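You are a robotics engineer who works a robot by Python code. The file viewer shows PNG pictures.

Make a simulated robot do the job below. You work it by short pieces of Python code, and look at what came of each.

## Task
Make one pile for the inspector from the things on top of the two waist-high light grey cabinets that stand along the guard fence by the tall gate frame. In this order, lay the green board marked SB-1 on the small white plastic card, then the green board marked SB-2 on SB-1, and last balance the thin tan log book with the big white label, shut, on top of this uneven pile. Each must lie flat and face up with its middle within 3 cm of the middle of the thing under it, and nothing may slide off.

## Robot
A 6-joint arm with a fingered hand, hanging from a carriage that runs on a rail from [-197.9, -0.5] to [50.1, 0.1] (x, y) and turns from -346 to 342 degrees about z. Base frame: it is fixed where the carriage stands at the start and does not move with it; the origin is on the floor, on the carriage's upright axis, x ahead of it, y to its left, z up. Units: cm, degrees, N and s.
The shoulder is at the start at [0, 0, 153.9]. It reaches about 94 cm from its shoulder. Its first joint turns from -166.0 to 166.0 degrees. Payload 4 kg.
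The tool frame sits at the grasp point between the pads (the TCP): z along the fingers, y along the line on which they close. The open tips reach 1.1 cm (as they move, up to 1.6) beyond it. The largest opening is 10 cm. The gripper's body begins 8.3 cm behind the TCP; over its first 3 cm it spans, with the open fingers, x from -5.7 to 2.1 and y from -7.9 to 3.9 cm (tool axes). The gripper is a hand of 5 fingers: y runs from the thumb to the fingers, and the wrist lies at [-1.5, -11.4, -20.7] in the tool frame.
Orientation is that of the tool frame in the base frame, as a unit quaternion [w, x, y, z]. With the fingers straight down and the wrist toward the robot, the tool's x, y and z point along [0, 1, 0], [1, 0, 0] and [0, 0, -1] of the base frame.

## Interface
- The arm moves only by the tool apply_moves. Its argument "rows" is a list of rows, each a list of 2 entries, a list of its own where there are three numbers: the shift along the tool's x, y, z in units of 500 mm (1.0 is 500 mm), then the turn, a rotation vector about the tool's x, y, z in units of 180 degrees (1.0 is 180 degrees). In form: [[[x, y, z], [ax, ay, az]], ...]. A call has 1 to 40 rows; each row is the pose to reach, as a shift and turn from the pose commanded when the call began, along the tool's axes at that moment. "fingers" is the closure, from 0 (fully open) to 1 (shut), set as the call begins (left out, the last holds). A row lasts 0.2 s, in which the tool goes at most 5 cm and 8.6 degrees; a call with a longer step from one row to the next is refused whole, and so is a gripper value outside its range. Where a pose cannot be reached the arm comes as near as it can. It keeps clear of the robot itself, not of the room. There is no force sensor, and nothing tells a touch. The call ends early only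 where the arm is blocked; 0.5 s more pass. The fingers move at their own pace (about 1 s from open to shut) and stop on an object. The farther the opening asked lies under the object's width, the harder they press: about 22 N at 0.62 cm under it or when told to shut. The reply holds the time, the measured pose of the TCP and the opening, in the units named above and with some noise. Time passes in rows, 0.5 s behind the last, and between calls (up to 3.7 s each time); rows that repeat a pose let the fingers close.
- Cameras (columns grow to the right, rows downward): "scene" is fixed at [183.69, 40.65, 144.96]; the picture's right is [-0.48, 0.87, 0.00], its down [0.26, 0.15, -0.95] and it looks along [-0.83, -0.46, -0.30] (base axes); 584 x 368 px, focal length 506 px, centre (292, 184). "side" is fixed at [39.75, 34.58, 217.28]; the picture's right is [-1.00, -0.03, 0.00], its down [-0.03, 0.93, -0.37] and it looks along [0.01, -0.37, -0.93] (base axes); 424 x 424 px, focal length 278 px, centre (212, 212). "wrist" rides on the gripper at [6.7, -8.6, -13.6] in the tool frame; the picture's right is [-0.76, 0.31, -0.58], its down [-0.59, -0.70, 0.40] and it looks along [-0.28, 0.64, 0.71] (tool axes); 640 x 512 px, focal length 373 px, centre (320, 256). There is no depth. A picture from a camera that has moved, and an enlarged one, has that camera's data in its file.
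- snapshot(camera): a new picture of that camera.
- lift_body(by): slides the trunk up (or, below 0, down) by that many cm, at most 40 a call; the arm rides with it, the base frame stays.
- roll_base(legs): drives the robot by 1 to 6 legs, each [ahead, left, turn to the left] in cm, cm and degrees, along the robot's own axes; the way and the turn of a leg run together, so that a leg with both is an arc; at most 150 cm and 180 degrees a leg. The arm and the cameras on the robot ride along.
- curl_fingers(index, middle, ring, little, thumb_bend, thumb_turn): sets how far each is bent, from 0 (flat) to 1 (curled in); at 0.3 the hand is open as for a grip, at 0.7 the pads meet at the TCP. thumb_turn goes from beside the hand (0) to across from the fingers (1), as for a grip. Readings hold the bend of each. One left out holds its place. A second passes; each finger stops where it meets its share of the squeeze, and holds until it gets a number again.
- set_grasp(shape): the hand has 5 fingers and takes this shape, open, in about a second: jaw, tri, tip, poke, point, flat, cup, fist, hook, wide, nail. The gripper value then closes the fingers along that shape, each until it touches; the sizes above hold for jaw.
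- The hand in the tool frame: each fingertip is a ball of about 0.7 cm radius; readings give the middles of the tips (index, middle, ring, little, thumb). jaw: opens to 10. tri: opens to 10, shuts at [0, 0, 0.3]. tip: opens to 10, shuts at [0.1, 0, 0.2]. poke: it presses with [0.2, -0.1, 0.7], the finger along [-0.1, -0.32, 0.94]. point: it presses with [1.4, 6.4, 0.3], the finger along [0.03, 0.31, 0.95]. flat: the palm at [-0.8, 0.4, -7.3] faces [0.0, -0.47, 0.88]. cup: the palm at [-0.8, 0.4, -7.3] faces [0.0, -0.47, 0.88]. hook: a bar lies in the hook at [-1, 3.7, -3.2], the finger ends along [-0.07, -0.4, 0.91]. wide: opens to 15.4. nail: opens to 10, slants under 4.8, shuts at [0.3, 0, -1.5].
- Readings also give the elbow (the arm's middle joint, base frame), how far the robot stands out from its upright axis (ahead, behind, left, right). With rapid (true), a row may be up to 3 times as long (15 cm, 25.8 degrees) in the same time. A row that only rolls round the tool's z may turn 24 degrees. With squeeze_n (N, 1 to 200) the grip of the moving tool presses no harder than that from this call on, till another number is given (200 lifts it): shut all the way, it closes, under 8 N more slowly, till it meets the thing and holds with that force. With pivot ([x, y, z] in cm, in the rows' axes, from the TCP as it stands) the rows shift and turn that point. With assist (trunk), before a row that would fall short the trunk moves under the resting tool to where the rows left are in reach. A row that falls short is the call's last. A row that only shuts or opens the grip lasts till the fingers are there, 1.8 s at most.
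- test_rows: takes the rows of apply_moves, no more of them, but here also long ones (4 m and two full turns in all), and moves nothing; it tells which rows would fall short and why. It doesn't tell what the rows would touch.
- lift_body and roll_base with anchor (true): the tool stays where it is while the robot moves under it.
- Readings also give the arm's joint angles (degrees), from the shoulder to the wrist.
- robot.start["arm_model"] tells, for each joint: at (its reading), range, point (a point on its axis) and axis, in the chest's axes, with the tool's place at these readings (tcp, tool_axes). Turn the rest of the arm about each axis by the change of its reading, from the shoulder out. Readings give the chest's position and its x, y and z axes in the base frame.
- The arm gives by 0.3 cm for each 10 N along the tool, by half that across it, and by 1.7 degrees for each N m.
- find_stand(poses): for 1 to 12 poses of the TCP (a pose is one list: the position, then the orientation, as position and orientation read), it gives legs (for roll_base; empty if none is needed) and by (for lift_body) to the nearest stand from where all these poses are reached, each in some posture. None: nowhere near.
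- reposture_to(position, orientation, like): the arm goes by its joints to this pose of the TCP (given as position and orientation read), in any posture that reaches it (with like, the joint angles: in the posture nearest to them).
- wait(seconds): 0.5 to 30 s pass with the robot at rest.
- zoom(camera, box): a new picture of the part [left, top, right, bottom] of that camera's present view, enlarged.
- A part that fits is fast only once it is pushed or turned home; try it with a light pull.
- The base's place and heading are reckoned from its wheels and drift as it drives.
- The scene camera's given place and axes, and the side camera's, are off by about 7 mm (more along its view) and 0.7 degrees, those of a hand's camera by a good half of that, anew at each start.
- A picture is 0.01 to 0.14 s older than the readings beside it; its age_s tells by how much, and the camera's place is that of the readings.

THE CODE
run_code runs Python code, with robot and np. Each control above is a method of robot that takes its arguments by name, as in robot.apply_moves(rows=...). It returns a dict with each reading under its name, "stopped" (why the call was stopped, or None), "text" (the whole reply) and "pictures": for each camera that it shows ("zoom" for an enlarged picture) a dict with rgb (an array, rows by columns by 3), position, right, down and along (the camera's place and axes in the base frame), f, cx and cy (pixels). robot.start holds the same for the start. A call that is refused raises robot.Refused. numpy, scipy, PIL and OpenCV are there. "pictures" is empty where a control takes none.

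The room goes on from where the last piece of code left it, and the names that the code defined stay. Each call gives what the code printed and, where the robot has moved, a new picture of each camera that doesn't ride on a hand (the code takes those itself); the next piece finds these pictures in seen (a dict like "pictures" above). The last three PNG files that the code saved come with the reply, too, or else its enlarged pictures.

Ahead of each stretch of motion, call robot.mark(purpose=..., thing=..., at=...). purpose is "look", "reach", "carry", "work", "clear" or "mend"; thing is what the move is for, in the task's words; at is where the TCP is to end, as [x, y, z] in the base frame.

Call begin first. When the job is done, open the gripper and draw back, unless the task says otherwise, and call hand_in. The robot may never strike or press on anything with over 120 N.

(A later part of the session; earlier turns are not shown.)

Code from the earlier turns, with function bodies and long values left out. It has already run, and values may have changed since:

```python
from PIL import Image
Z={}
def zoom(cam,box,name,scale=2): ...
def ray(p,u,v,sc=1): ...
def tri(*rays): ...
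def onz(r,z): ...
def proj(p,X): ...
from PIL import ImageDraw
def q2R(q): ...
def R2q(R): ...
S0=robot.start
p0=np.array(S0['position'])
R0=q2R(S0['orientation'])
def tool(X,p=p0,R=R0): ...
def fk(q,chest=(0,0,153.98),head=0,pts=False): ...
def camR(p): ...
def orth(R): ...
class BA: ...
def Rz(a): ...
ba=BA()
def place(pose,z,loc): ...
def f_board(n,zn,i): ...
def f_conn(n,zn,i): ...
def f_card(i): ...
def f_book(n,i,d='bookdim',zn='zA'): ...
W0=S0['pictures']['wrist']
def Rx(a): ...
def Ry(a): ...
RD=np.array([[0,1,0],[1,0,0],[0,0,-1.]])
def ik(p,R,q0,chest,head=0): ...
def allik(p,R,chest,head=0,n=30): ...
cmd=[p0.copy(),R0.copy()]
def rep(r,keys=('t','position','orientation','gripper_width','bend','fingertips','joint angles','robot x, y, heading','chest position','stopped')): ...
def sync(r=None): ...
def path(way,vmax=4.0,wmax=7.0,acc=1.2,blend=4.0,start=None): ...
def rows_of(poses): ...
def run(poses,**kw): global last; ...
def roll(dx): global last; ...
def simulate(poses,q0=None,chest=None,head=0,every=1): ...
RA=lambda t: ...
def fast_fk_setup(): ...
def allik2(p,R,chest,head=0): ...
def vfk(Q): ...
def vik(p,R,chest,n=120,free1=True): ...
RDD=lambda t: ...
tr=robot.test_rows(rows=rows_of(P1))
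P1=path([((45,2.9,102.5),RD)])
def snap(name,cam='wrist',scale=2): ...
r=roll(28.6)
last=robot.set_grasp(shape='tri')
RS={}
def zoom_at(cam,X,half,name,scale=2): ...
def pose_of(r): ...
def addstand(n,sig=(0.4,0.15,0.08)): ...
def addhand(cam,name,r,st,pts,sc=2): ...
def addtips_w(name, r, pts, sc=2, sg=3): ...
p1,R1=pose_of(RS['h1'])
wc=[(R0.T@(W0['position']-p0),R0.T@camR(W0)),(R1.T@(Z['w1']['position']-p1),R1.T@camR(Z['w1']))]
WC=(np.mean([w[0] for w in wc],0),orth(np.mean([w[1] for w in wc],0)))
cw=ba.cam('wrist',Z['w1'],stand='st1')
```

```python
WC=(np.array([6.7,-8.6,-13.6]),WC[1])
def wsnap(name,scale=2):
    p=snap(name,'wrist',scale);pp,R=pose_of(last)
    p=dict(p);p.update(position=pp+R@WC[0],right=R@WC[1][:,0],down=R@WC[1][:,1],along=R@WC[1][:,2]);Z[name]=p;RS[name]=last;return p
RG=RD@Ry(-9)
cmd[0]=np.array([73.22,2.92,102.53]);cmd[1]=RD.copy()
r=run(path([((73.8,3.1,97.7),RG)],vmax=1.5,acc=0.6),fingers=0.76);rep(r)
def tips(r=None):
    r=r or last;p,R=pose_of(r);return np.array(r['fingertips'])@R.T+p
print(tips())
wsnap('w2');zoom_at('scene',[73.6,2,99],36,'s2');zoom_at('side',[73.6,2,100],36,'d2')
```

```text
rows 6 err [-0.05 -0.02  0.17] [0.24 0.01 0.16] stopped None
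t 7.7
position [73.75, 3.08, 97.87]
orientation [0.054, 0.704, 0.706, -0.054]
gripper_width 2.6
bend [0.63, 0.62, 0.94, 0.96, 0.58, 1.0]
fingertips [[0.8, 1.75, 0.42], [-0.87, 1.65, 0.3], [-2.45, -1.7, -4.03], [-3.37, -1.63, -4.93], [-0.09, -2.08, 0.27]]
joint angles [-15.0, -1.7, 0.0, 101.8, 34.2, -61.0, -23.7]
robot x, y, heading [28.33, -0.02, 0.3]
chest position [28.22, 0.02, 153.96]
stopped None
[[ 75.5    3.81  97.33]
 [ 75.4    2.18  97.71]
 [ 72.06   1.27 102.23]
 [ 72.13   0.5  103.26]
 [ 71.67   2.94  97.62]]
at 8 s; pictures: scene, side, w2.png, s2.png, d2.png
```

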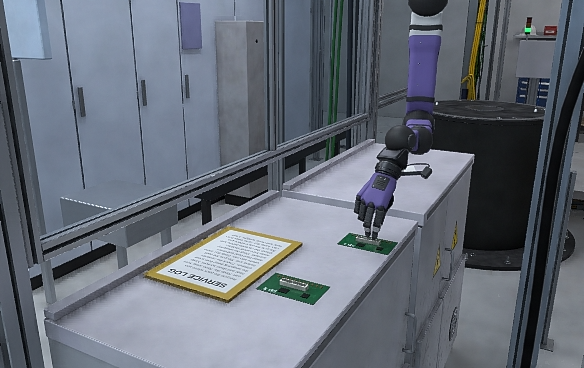

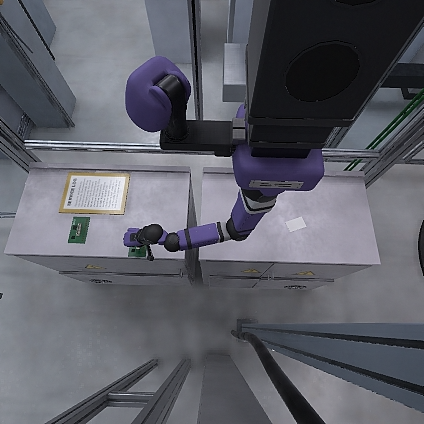

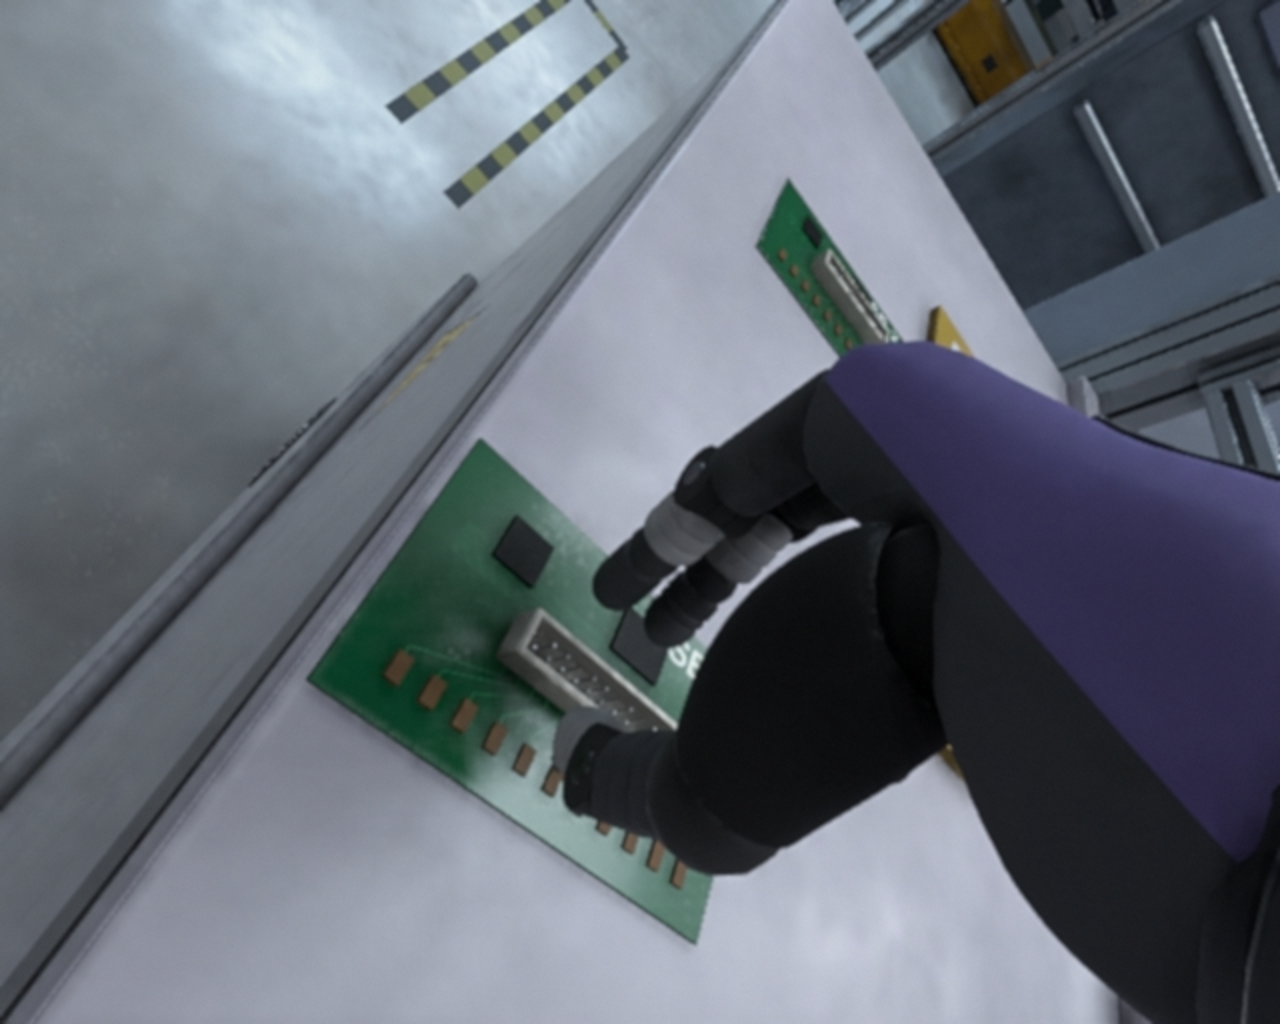

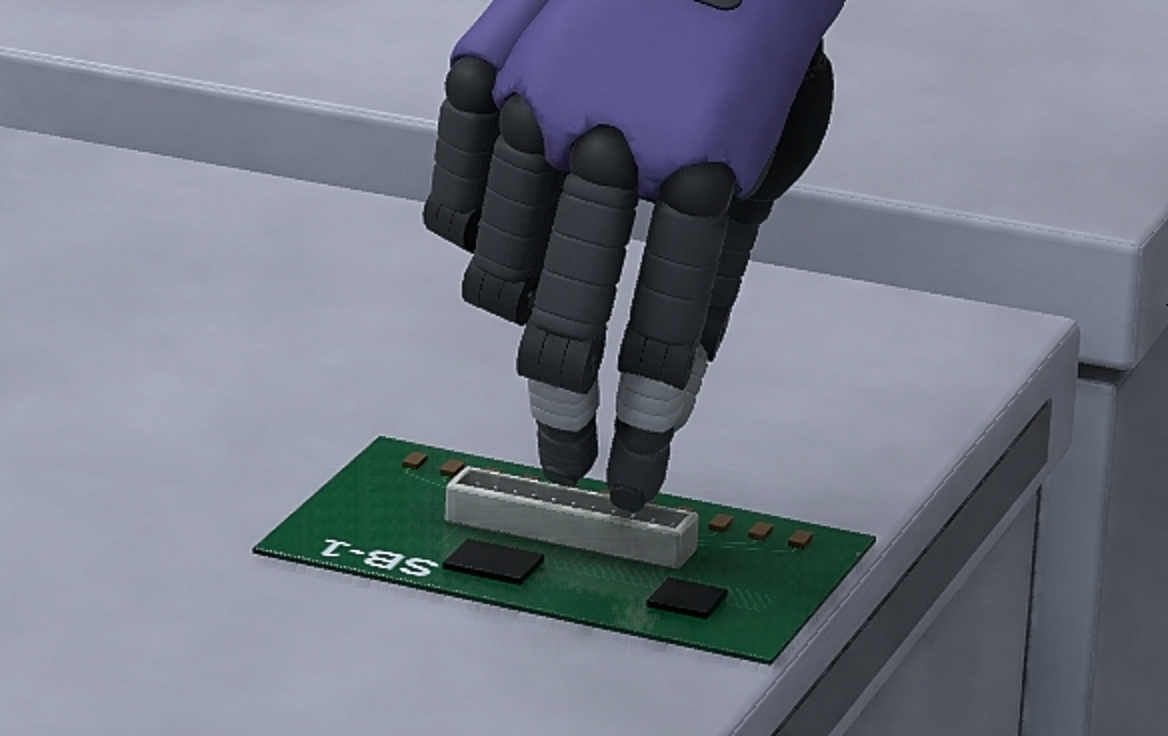

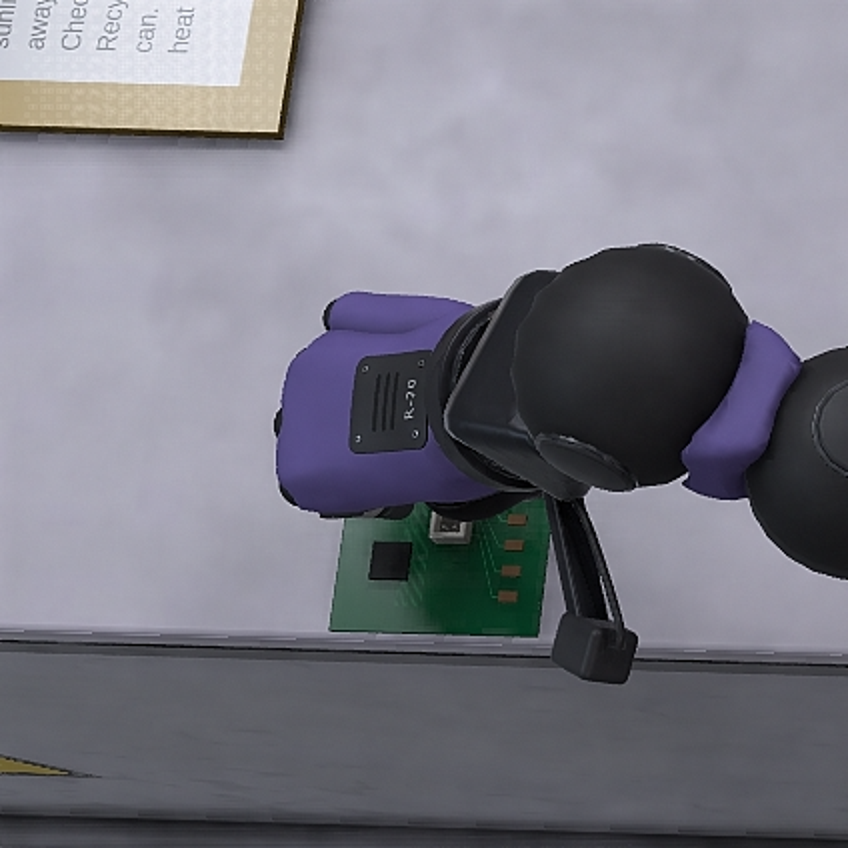

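```python
# use the fixed camera mount for earlier wrist pictures as well
def fixw(p,r):
    pp,R=pose_of(r);p.update(position=pp+R@WC[0],right=R@WC[1][:,0],down=R@WC[1][:,1],along=R@WC[1][:,2])
for ob in ba.obs:
    if ob[0]=='wrist':
        if ob[6]=='w1': fixw(ob[1],RS['h1'])
        elif ob[6].startswith('w1tip'): ob[1].update(position=WC[0])
        elif ob[6].startswith('tip') or ob[6]=='book': fixw(ob[1],S0)
def addw(name,st,pts,sg=2):
    ba.var(name+'_n',np.zeros(3),0.05)
    for uv,fn in pts: ba.add('wrist',Z[name],uv,lambda v,fn=fn:fn(v)+v[name+'_n'],sg,2,stand=st,tag=name)
addw('w2','st1',(((481,438),f_board('b1','zA',3)),((307,679),f_board('b1','zA',2)),((696,943),f_board('b1','zA',1)),((540,608),f_conn('b1','zA',3)),((517,647),f_conn('b1','zA',2)),((788,178),f_board('b2','zA',3)),((757,243),f_board('b2','zA',2)),((939,306),f_book('book',3))))
addtips_w('w2',last,{0:(617,586),1:(668,623),4:(582,738)})
addhand('scene','s2',last,'st1',{0:(634,484),1:(567,457)})
addhand('side','d2',last,'st1',{'sc1':(416,433),'sc2':(422,363),'sc3':(358,438),'sc4':(365,369)})
ba.solve();ba.show('wrist','zA','b1','b2','st','w2','bdim','cdim')
v=ba.v;cc=np.mean([f_conn('b1','zA',i)(v) for i in range(4)],0)-v['st1']+v['w2_n'];print('connector top mid',cc)
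```

```text
rms 0.6547690581281339
  big wrist w2tip4 [ 3.63 -0.66]
  big scene s21 [ 1.13 -2.57]
wrist_t [ 0.21 -0.   -0.64] +- [0.08 0.07 0.09]
wrist_r [ 0.17 -0.25 -0.67] +- [0.17 0.17 0.2 ]
zA [94.61] +- [0.07]
b1 [73.9   1.73  0.32] +- [0.16 0.11 0.18]
b2 [102.17  -3.56   0.22] +- [0.22 0.16 0.18]
bdim [3.96 6.44] +- [0.02 0.02]
cdim [-0.31  0.66  2.96  1.2 ] +- [0.02 0.01 0.01 0.02]
st1 [-0.24  0.    0.04] +- [0.16 0.11 0.05]
w2_n [0.01 0.03 0.03] +- [0.03 0.03 0.04]
connector top mid [73.85  1.76 95.8 ]
at 8 s; pictures: none, as the robot has not moved
```

```python
ba.prior['bdim']=(np.array([4,6.5]),np.array([.006,.008]))
ba.solve();ba.show('wrist','scene','side','zA','zB','b1','b2','st','w2','bdim','cdim','book','card')
v=ba.v;cc=np.mean([f_conn('b1','zA',i)(v) for i in range(4)],0)-v['st1']+v['w2_n'];print('connector top mid',cc)
def overlay(name,cam,r,st,pts=(),crop=None,out='ov.png',sc=4):
    c=ba.cam(cam,Z[name],stand=st);im=Image.fromarray(Z[name]['rgb']);im=im.point(lambda x:int(255*(x/255)**0.6)).resize((im.width*sc,im.height*sc),Image.BICUBIC);d=ImageDraw.Draw(im)
    for X in tips(r)+ba.v[st]:
        u=proj(c,X)*sc;rad=0.7*c['f']*sc/((X-c['position'])@c['along']);d.ellipse([u[0]-rad,u[1]-rad,u[0]+rad,u[1]+rad],outline='red')
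    for X in pts:
        u=proj(c,X)*sc;d.ellipse([u[0]-3,u[1]-3,u[0]+3,u[1]+3],outline='yellow')
    if crop: im=im.crop([x*sc/2 for x in crop])
    im.save(out)
pts=[f(n,'zA',i)(ba.v) for f in(f_board,f_conn) for n in('b1',) for i in range(4)]
overlay('w2','wrist',last,'st1',pts,(400,400,900,900),'o1.png');overlay('s2','scene',last,'st1',pts,(380,250,900,680),'o2.png')
```

```text
rms 0.6935101980290577
  big wrist w2tip4 [ 3.9  -0.97]
  big scene s21 [ 1.17 -2.92]
scene_t [-0.29 -0.41 -0.07] +- [0.43 0.15 0.26]
scene_r [ 0.43  0.38 -0.04] +- [0.05 0.14 0.07]
side_t [-0.47  0.32 -1.05] +- [0.31 0.27 0.23]
side_r [ 0.26  0.26 -0.13] +- [0.11 0.11 0.14]
wrist_t [ 0.2  -0.04 -0.77] +- [0.08 0.07 0.08]
wrist_r [ 0.12 -0.22 -0.6 ] +- [0.17 0.17 0.2 ]
zA [94.56] +- [0.07]
zB [94.63] +- [0.07]
b1 [74.19  1.87  0.22] +- [0.13 0.11 0.18]
b2 [102.64  -3.5    0.12] +- [0.15 0.17 0.18]
card [ 1.33 -9.42 21.15] +- [0.1  0.12 0.25]
book [ 98.46 -22.63   0.06] +- [0.12 0.16 0.16]
bdim [4.   6.49] +- [0.01 0.01]
cdim [-0.31  0.66  2.98  1.2 ] +- [0.02 0.01 0.01 0.02]
carddim [4.28 2.68] +- [0.02 0.02]
bookdim [15.51 10.98  0.8 ] +- [0.04 0.03 0.03]
st1 [0.06 0.15 0.05] +- [0.13 0.11 0.05]
w2_n [0.02 0.03 0.04] +- [0.03 0.03 0.04]
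connector top mid [73.84  1.75 95.76]
at 8 s; pictures: o1.png, o2.png
```

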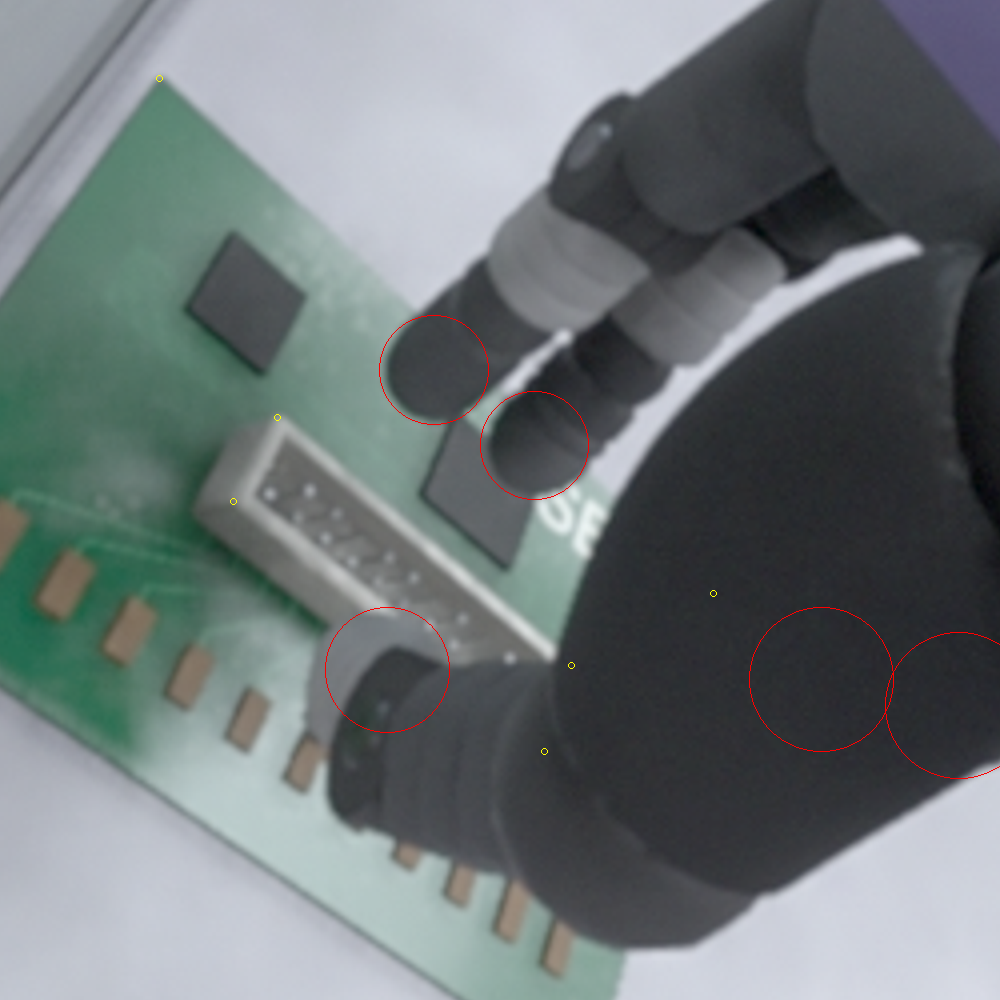

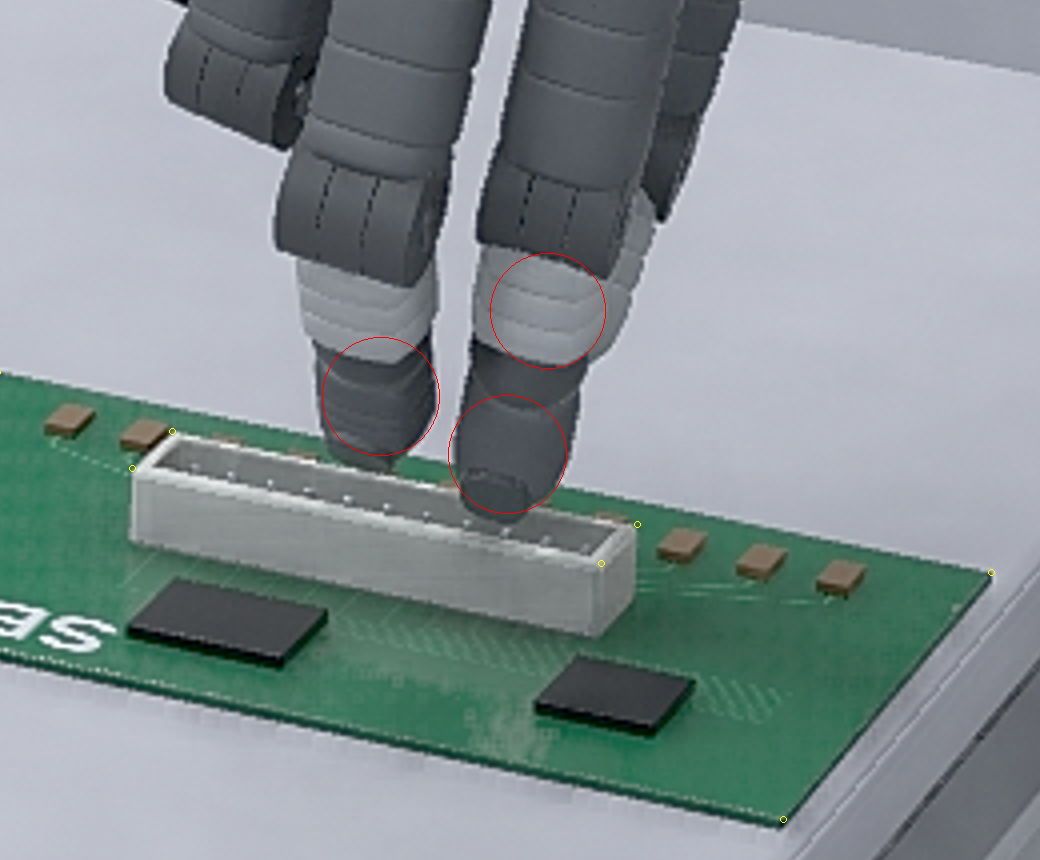

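```python
RG=Rz(0.2)@RD@Ry(2)
r=run(path([((73.98,3.0,95.72),RG)],vmax=1.0,wmax=4.5,acc=0.4));rep(r);print(tips())
zoom_at('scene',[73.6,2,97],31,'s3')
```

```text
rows 5 err [0.08 0.18 0.22] [-0.14 -0.09  0.12] stopped None
t 9.2
position [74.06, 3.18, 95.94]
orientation [-0.011, 0.705, 0.709, 0.012]
gripper_width 2.52
bend [0.61, 0.61, 0.94, 0.96, 0.6, 1.0]
fingertips [[0.82, 1.91, 0.44], [-0.93, 1.89, 0.21], [-2.45, -1.7, -4.03], [-3.42, -1.63, -4.93], [0.05, -2.03, 0.36]]
joint angles [-0.7, -3.6, 0.0, 99.8, -2.2, -59.0, 3.8]
robot x, y, heading [28.33, -0.02, 0.3]
chest position [28.23, 0.01, 153.96]
stopped None
[[ 75.97   4.02  95.53]
 [ 75.96   2.27  95.7 ]
 [ 72.37   0.59  99.89]
 [ 72.44  -0.41 100.75]
 [ 72.03   3.23  95.58]]
at 9 s; pictures: scene, side, s3.png
```

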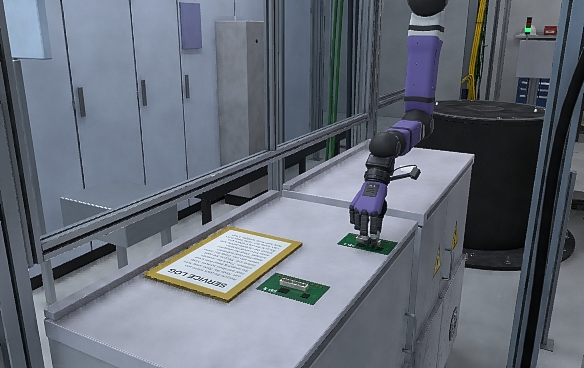

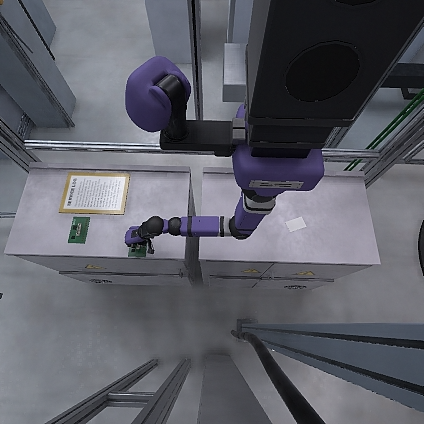

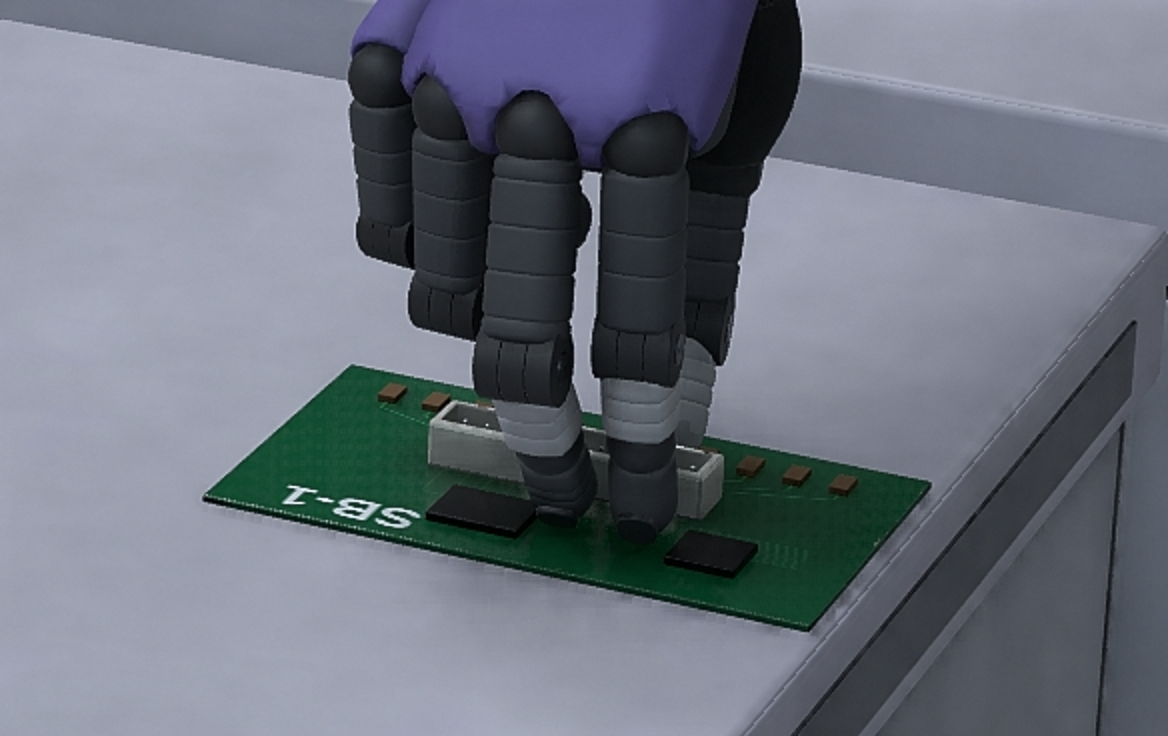

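```python
wsnap('w3')
overlay('w3','wrist',last,'st1',pts,(400,400,900,900),'o1.png');overlay('s3','scene',last,'st1',pts,(380,250,900,680),'o2.png')
```

```text
at 9 s; pictures: w3.png, o1.png, o2.png
```

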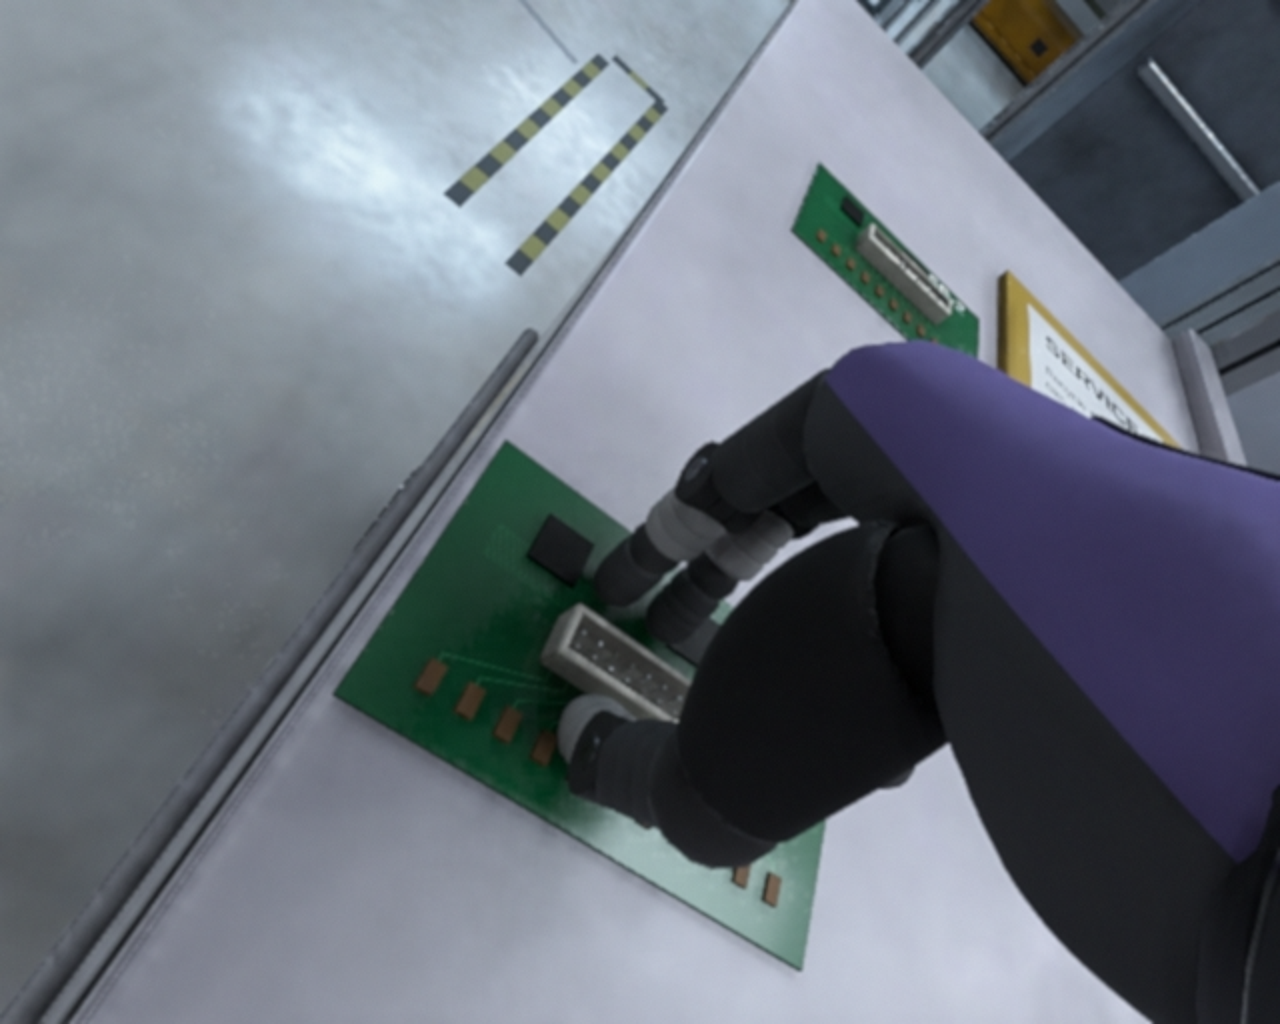

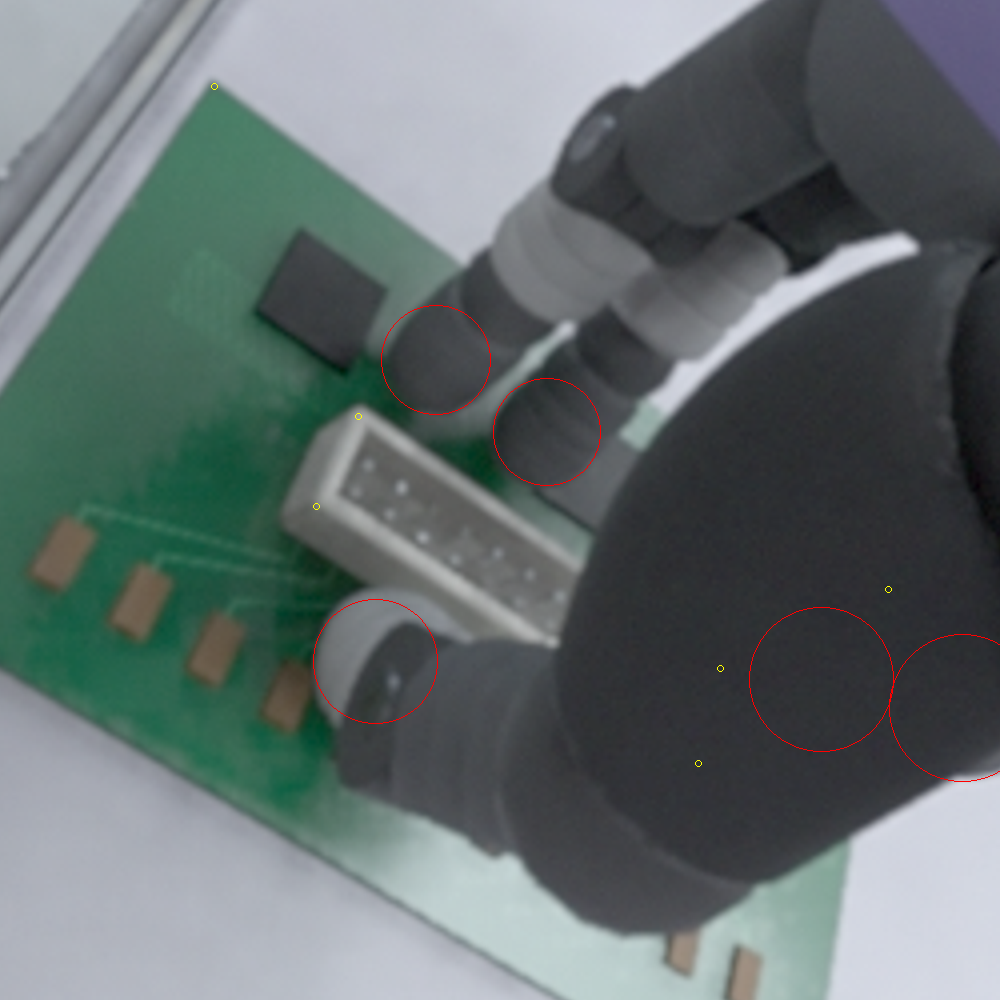

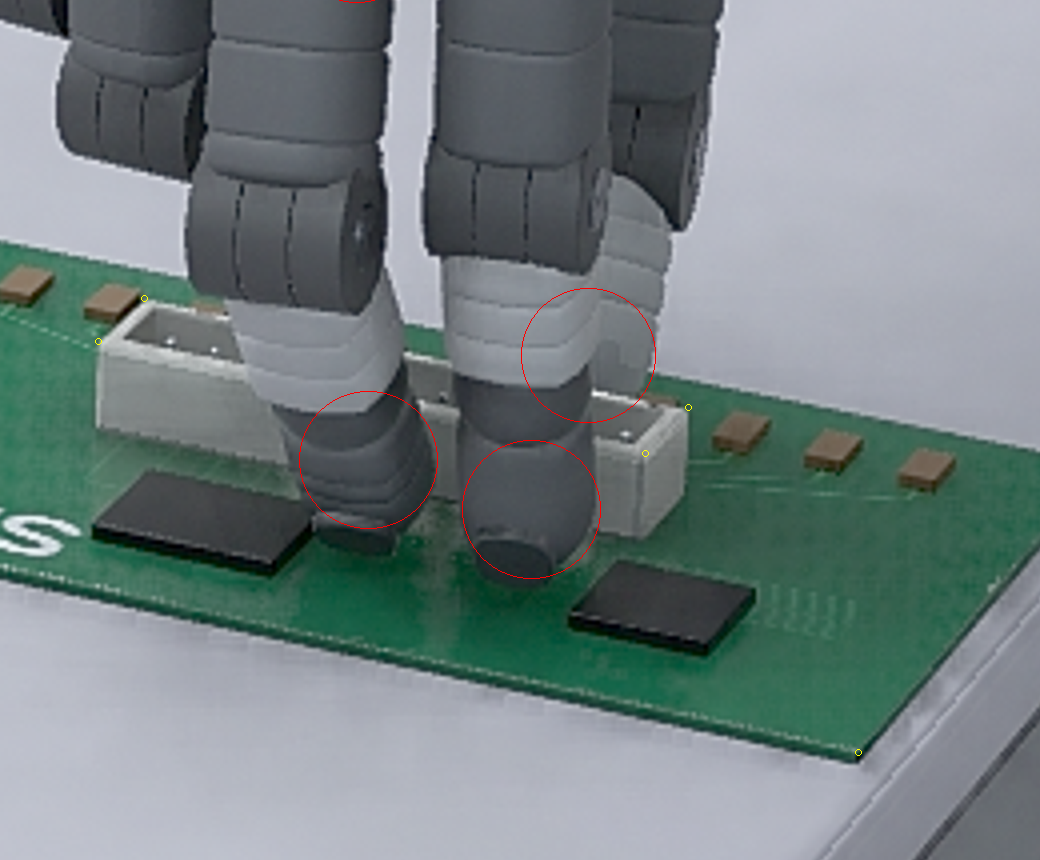

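```python
r=run([tuple(cmd)],fingers=1.0,squeeze_n=10);rep(r);print(tips())
wsnap('w4');zoom_at('scene',[73.6,2,97],31,'s4')
```

```text
rows 1 err [0.03 0.03 0.23] [ 0.11 -0.16 -0.04] stopped None
t 9.9
position [74.01, 3.03, 95.95]
orientation [-0.012, 0.706, 0.708, 0.014]
gripper_width 1.09
bend [0.65, 0.66, 0.94, 0.96, 0.65, 1.0]
fingertips [[0.86, 1.38, 0.39], [-0.91, 1.25, 0.43], [-2.45, -1.7, -4.03], [-3.42, -1.63, -4.93], [-0.04, -1.52, 0.37]]
joint angles [-0.7, -3.6, 0.0, 100.0, -2.4, -59.3, 3.9]
robot x, y, heading [28.33, -0.02, 0.3]
chest position [28.23, 0.02, 153.96]
stopped None
[[ 75.39   3.91  95.6 ]
 [ 75.26   2.14  95.49]
 [ 72.31   0.43  99.88]
 [ 72.38  -0.57 100.75]
 [ 72.49   3.    95.57]]
at 10 s; pictures: scene, side, w4.png, s4.png
```

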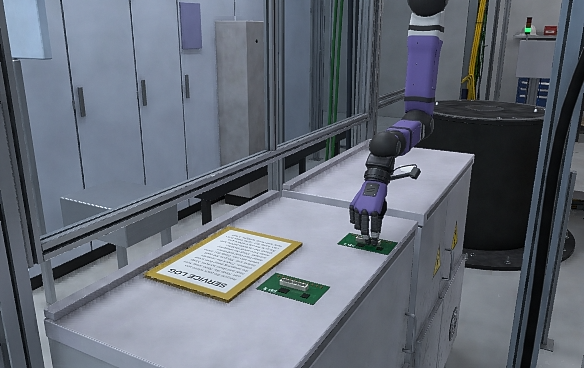

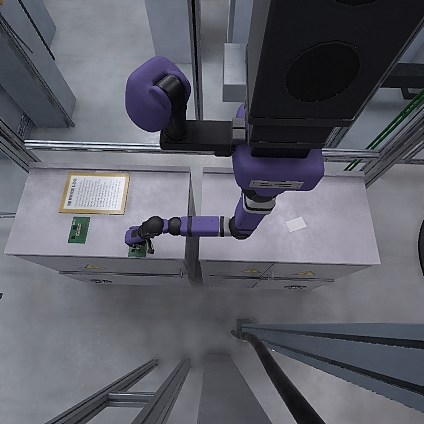

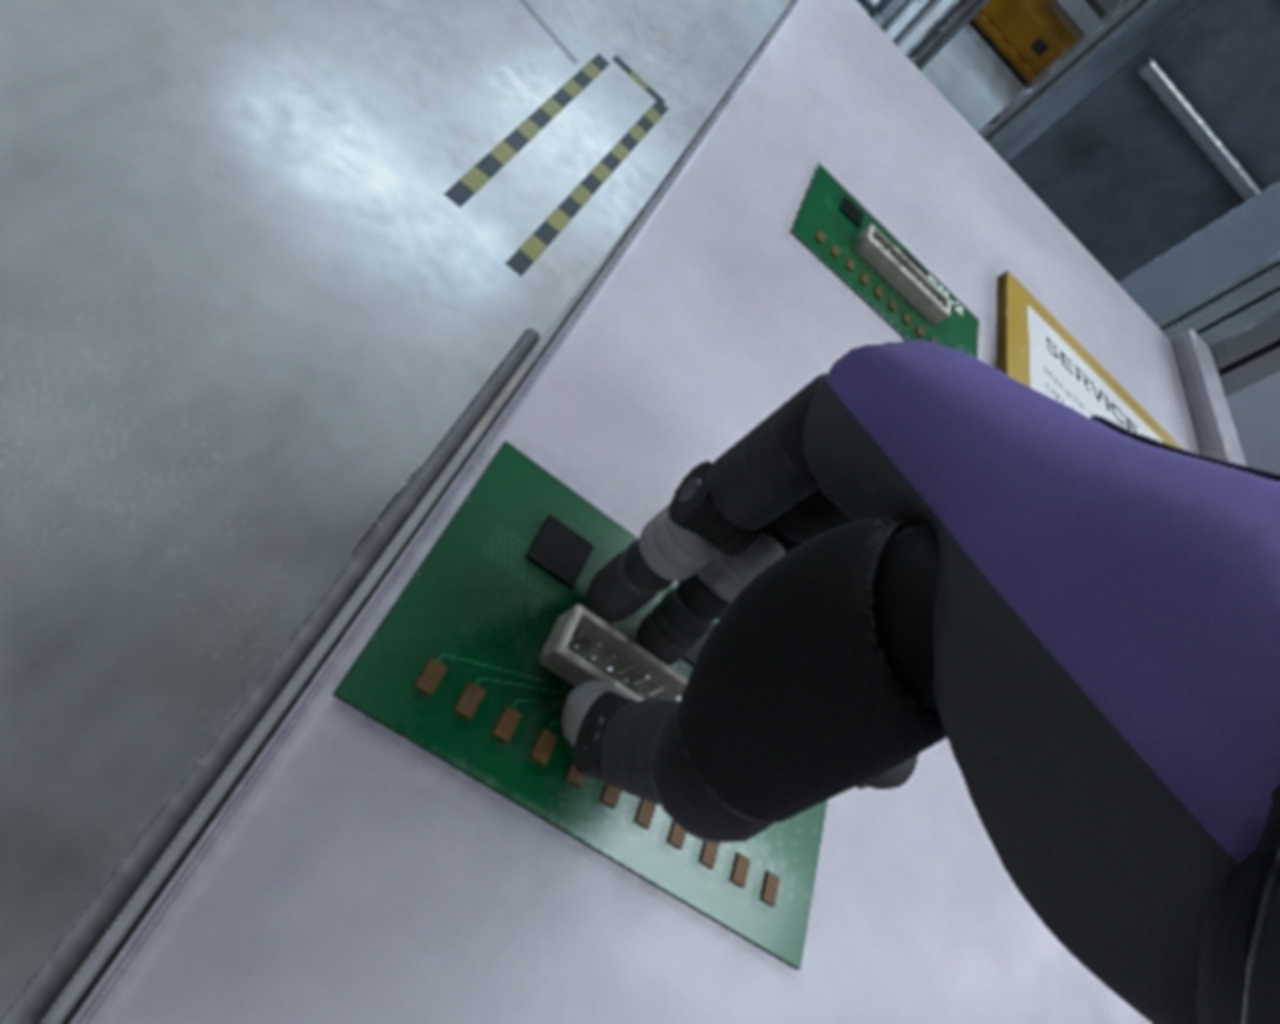

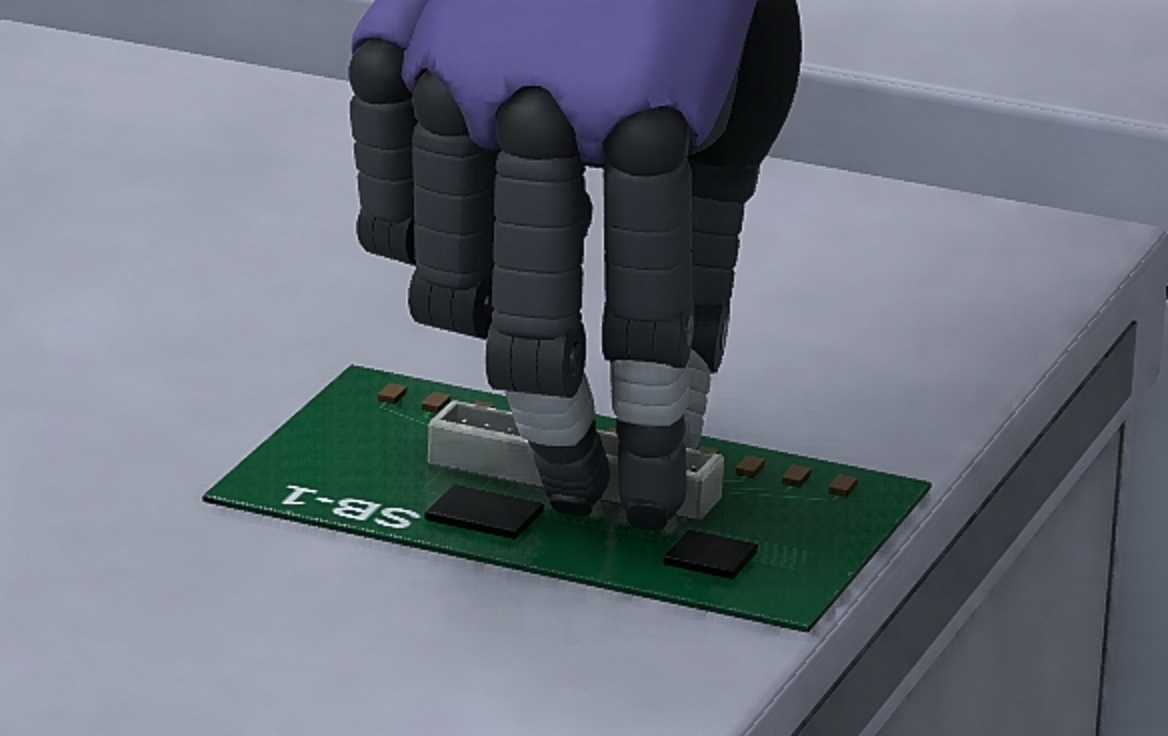

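```python
cmd[0]=cmd[0]+[0.04,0.05,0.2]
def wzoom(name,box,scale=2,g=0.55):
    z=dict(robot.zoom(camera='wrist',box=box)['pictures']['zoom']);pp,R=pose_of(last)
    z.update(position=pp+R@WC[0],right=R@WC[1][:,0],down=R@WC[1][:,1],along=R@WC[1][:,2]);Z[name]=z;RS[name]=last
    bright(name,scale,g)
def bright(name,scale=2,g=0.55):
    im=Image.fromarray(Z[name]['rgb']).point(lambda x:int(255*(x/255)**g));im.resize((im.width*scale,im.height*scale),Image.BICUBIC).save(name+'.png')
wzoom('w4z',[250,160,600,440]);bright('s4');bright('s_hand')
```

```text
at 10 s; pictures: w4z.png, s4.png, s_hand.png
```

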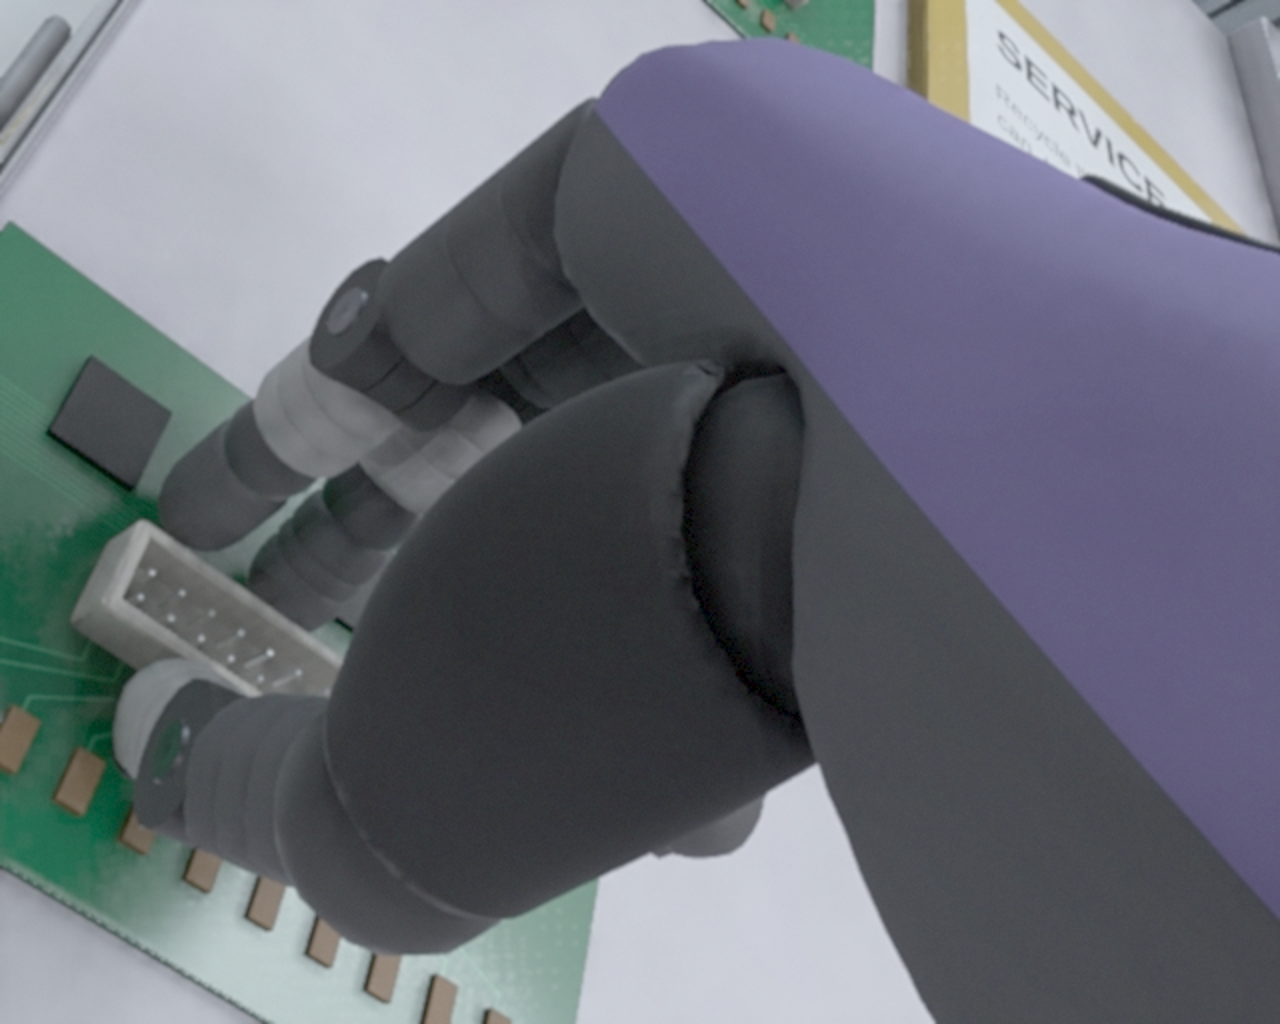

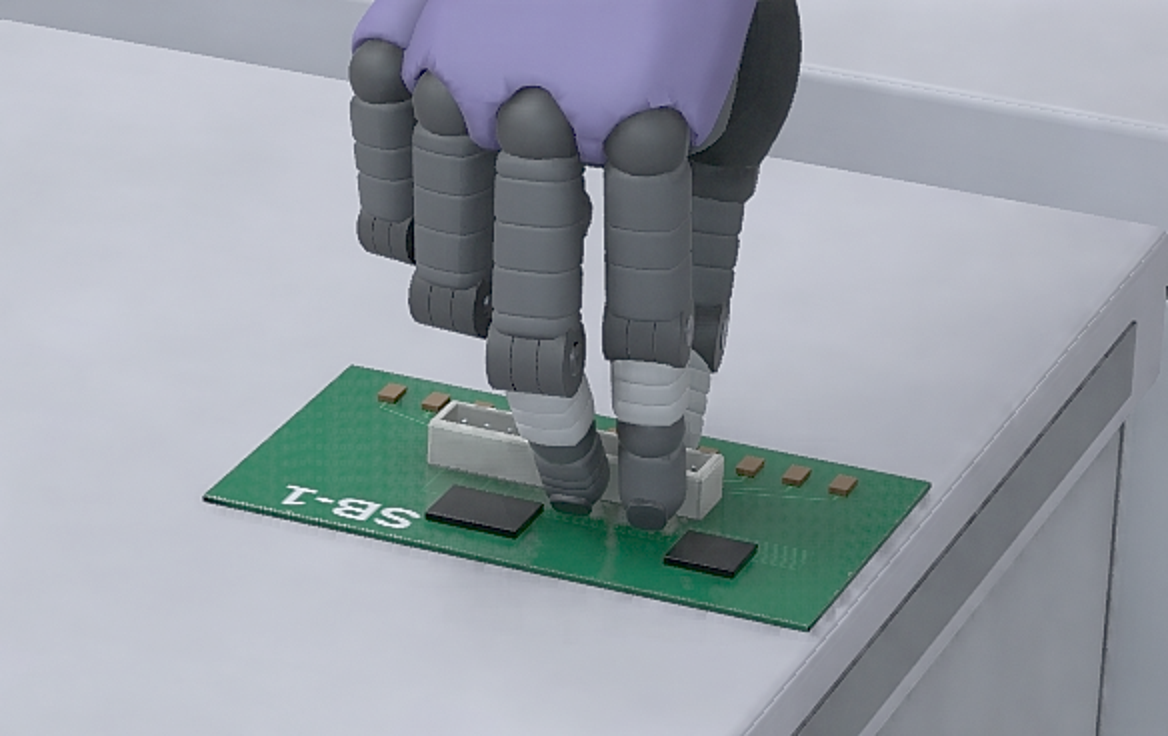

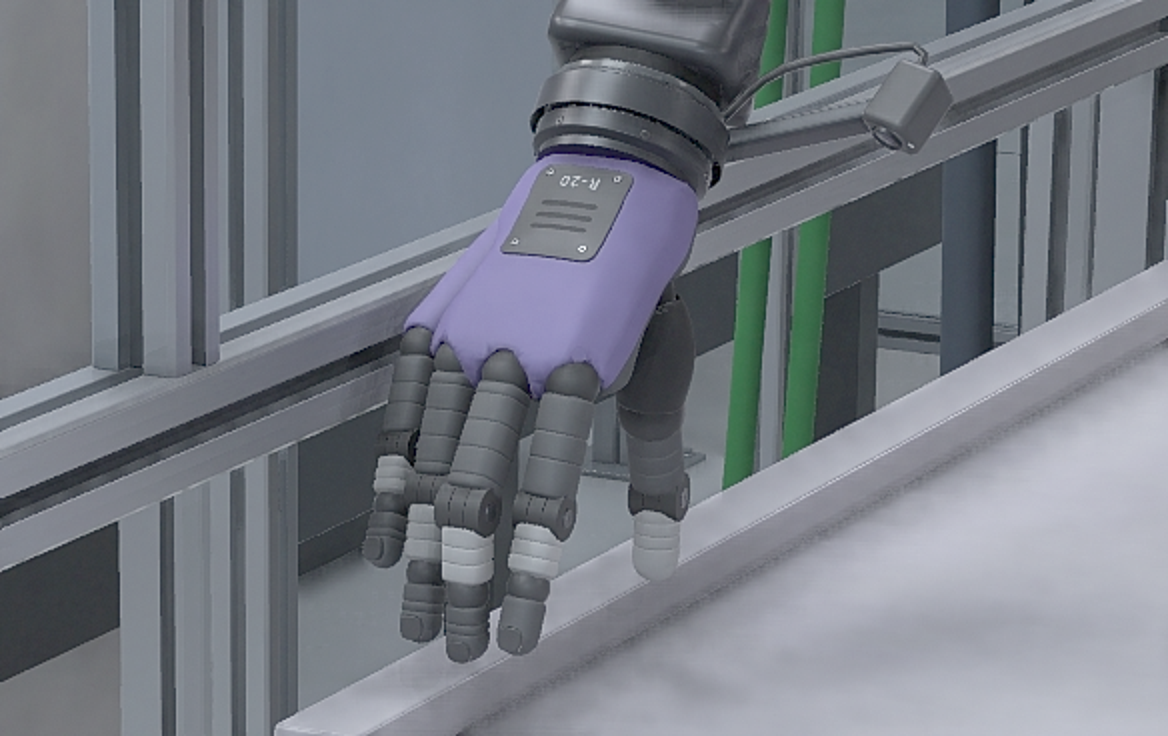

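```python
def cray(name,cam,uv,st=None,sc=2): return ray(ba.cam(cam,Z[name],stand=st),*uv,sc)
def totool(X,r,st=None):
    p,R=pose_of(r);return R.T@(X-p-(ba.v[st] if st else 0))
def onplane_tool(rr,r,st,xval):
    p,R=pose_of(r);o=R.T@(rr[0]-p-(ba.v[st] if st else 0));d=R.T@rr[1];return o+d*(xval-o[0])/d[0]
print('pinch')
for k,a,b in(('iPIPcap',(689,325),(346,311)),('tIPcap',(726,325),(172,752)),('iDIP',(650,437),(270,450)),('mDIP',(562,452),(368,503))):
    X,e=tri(cray('s4','scene',a),cray('w4z','wrist',b,'st1'));print(k,totool(X,last,'st1'),e)
for k,uv,xs in(('mPIPcap',(578,355),(-0.5,-0.3,-0.1)),('rPIPcap',(487,302),(-2.6,-2.3,-2.0)),('mMCP',(535,125),(-1.3,-1.1,-.9)),('iMCP',(647,140),(1.0,1.2,1.4))):
    print(k,[onplane_tool(cray('s4','scene',uv),last,'st1',x) for x in xs])
print('open')
for k,a,b in(('iPIPcap',(568,518),(178,572)),('mPIPcap',(490,517),(140,524)),('tIPcap',(685,496),(432,582)),('iMCP',(572,385),(222,505)),('mMCP',(503,375),(207,465))):
    X,e=tri(cray('s_hand','scene',a),cray('d_hand','side',b));print(k,totool(X,S0),e)
for k,a,b in(('iPIPcap',(629,330),(727,420)),('tIPcap',(699,290),(536,897))):
    Z['w1f']=dict(Z['w1']);fixw(Z['w1f'],RS['h1'])
    X,e=tri(cray('s1','scene',a),cray('w1f','wrist',b,'st1'));print(k,totool(X,RS['h1'],'st1'),e)
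bright('d_hand');zoom('side',[205,140,245,180],'tmp');bright('s1');bright('w1')
```

```text
pinch
iPIPcap [ 1.8   1.98 -3.59] [0.02, 0.02]
tIPcap [ 0.91 -2.96 -1.7 ] [0.04, 0.04]
iDIP [ 0.89  1.71 -0.95] [0.07, 0.07]
mDIP [-0.86  2.26 -0.6 ] [0.16, 0.16]
mPIPcap [array([-0.5 ,  2.  , -2.56]), array([-0.3 ,  2.55, -2.8 ]), array([-0.1 ,  3.1 , -3.03])]
rPIPcap [array([-2.6 ,  1.64, -3.25]), array([-2.3 ,  2.43, -3.58]), array([-2.  ,  3.22, -3.9 ])]
mMCP [array([-1.3 ,  2.48, -7.53]), array([-1.1 ,  3.02, -7.73]), array([-0.9 ,  3.56, -7.93])]
iMCP [array([ 1.  ,  2.34, -7.5 ]), array([ 1.2 ,  2.91, -7.71]), array([ 1.4 ,  3.49, -7.93])]
open
iPIPcap [ 1.67  4.22 -3.75] [0.02, 0.02]
mPIPcap [-0.34  5.76 -3.9 ] [0.01, 0.01]
tIPcap [ 0.91 -6.01 -2.04] [0.04, 0.04]
iMCP [ 0.95  2.65 -7.66] [0.0, 0.0]
mMCP [-0.97  3.31 -7.79] [0.21, 0.21]
iPIPcap [ 1.71  4.29 -3.87] [0.02, 0.02]
tIPcap [ 0.91 -6.11 -2.08] [0.0, 0.0]
at 10 s; pictures: tmp.png, s1.png, w1.png
```

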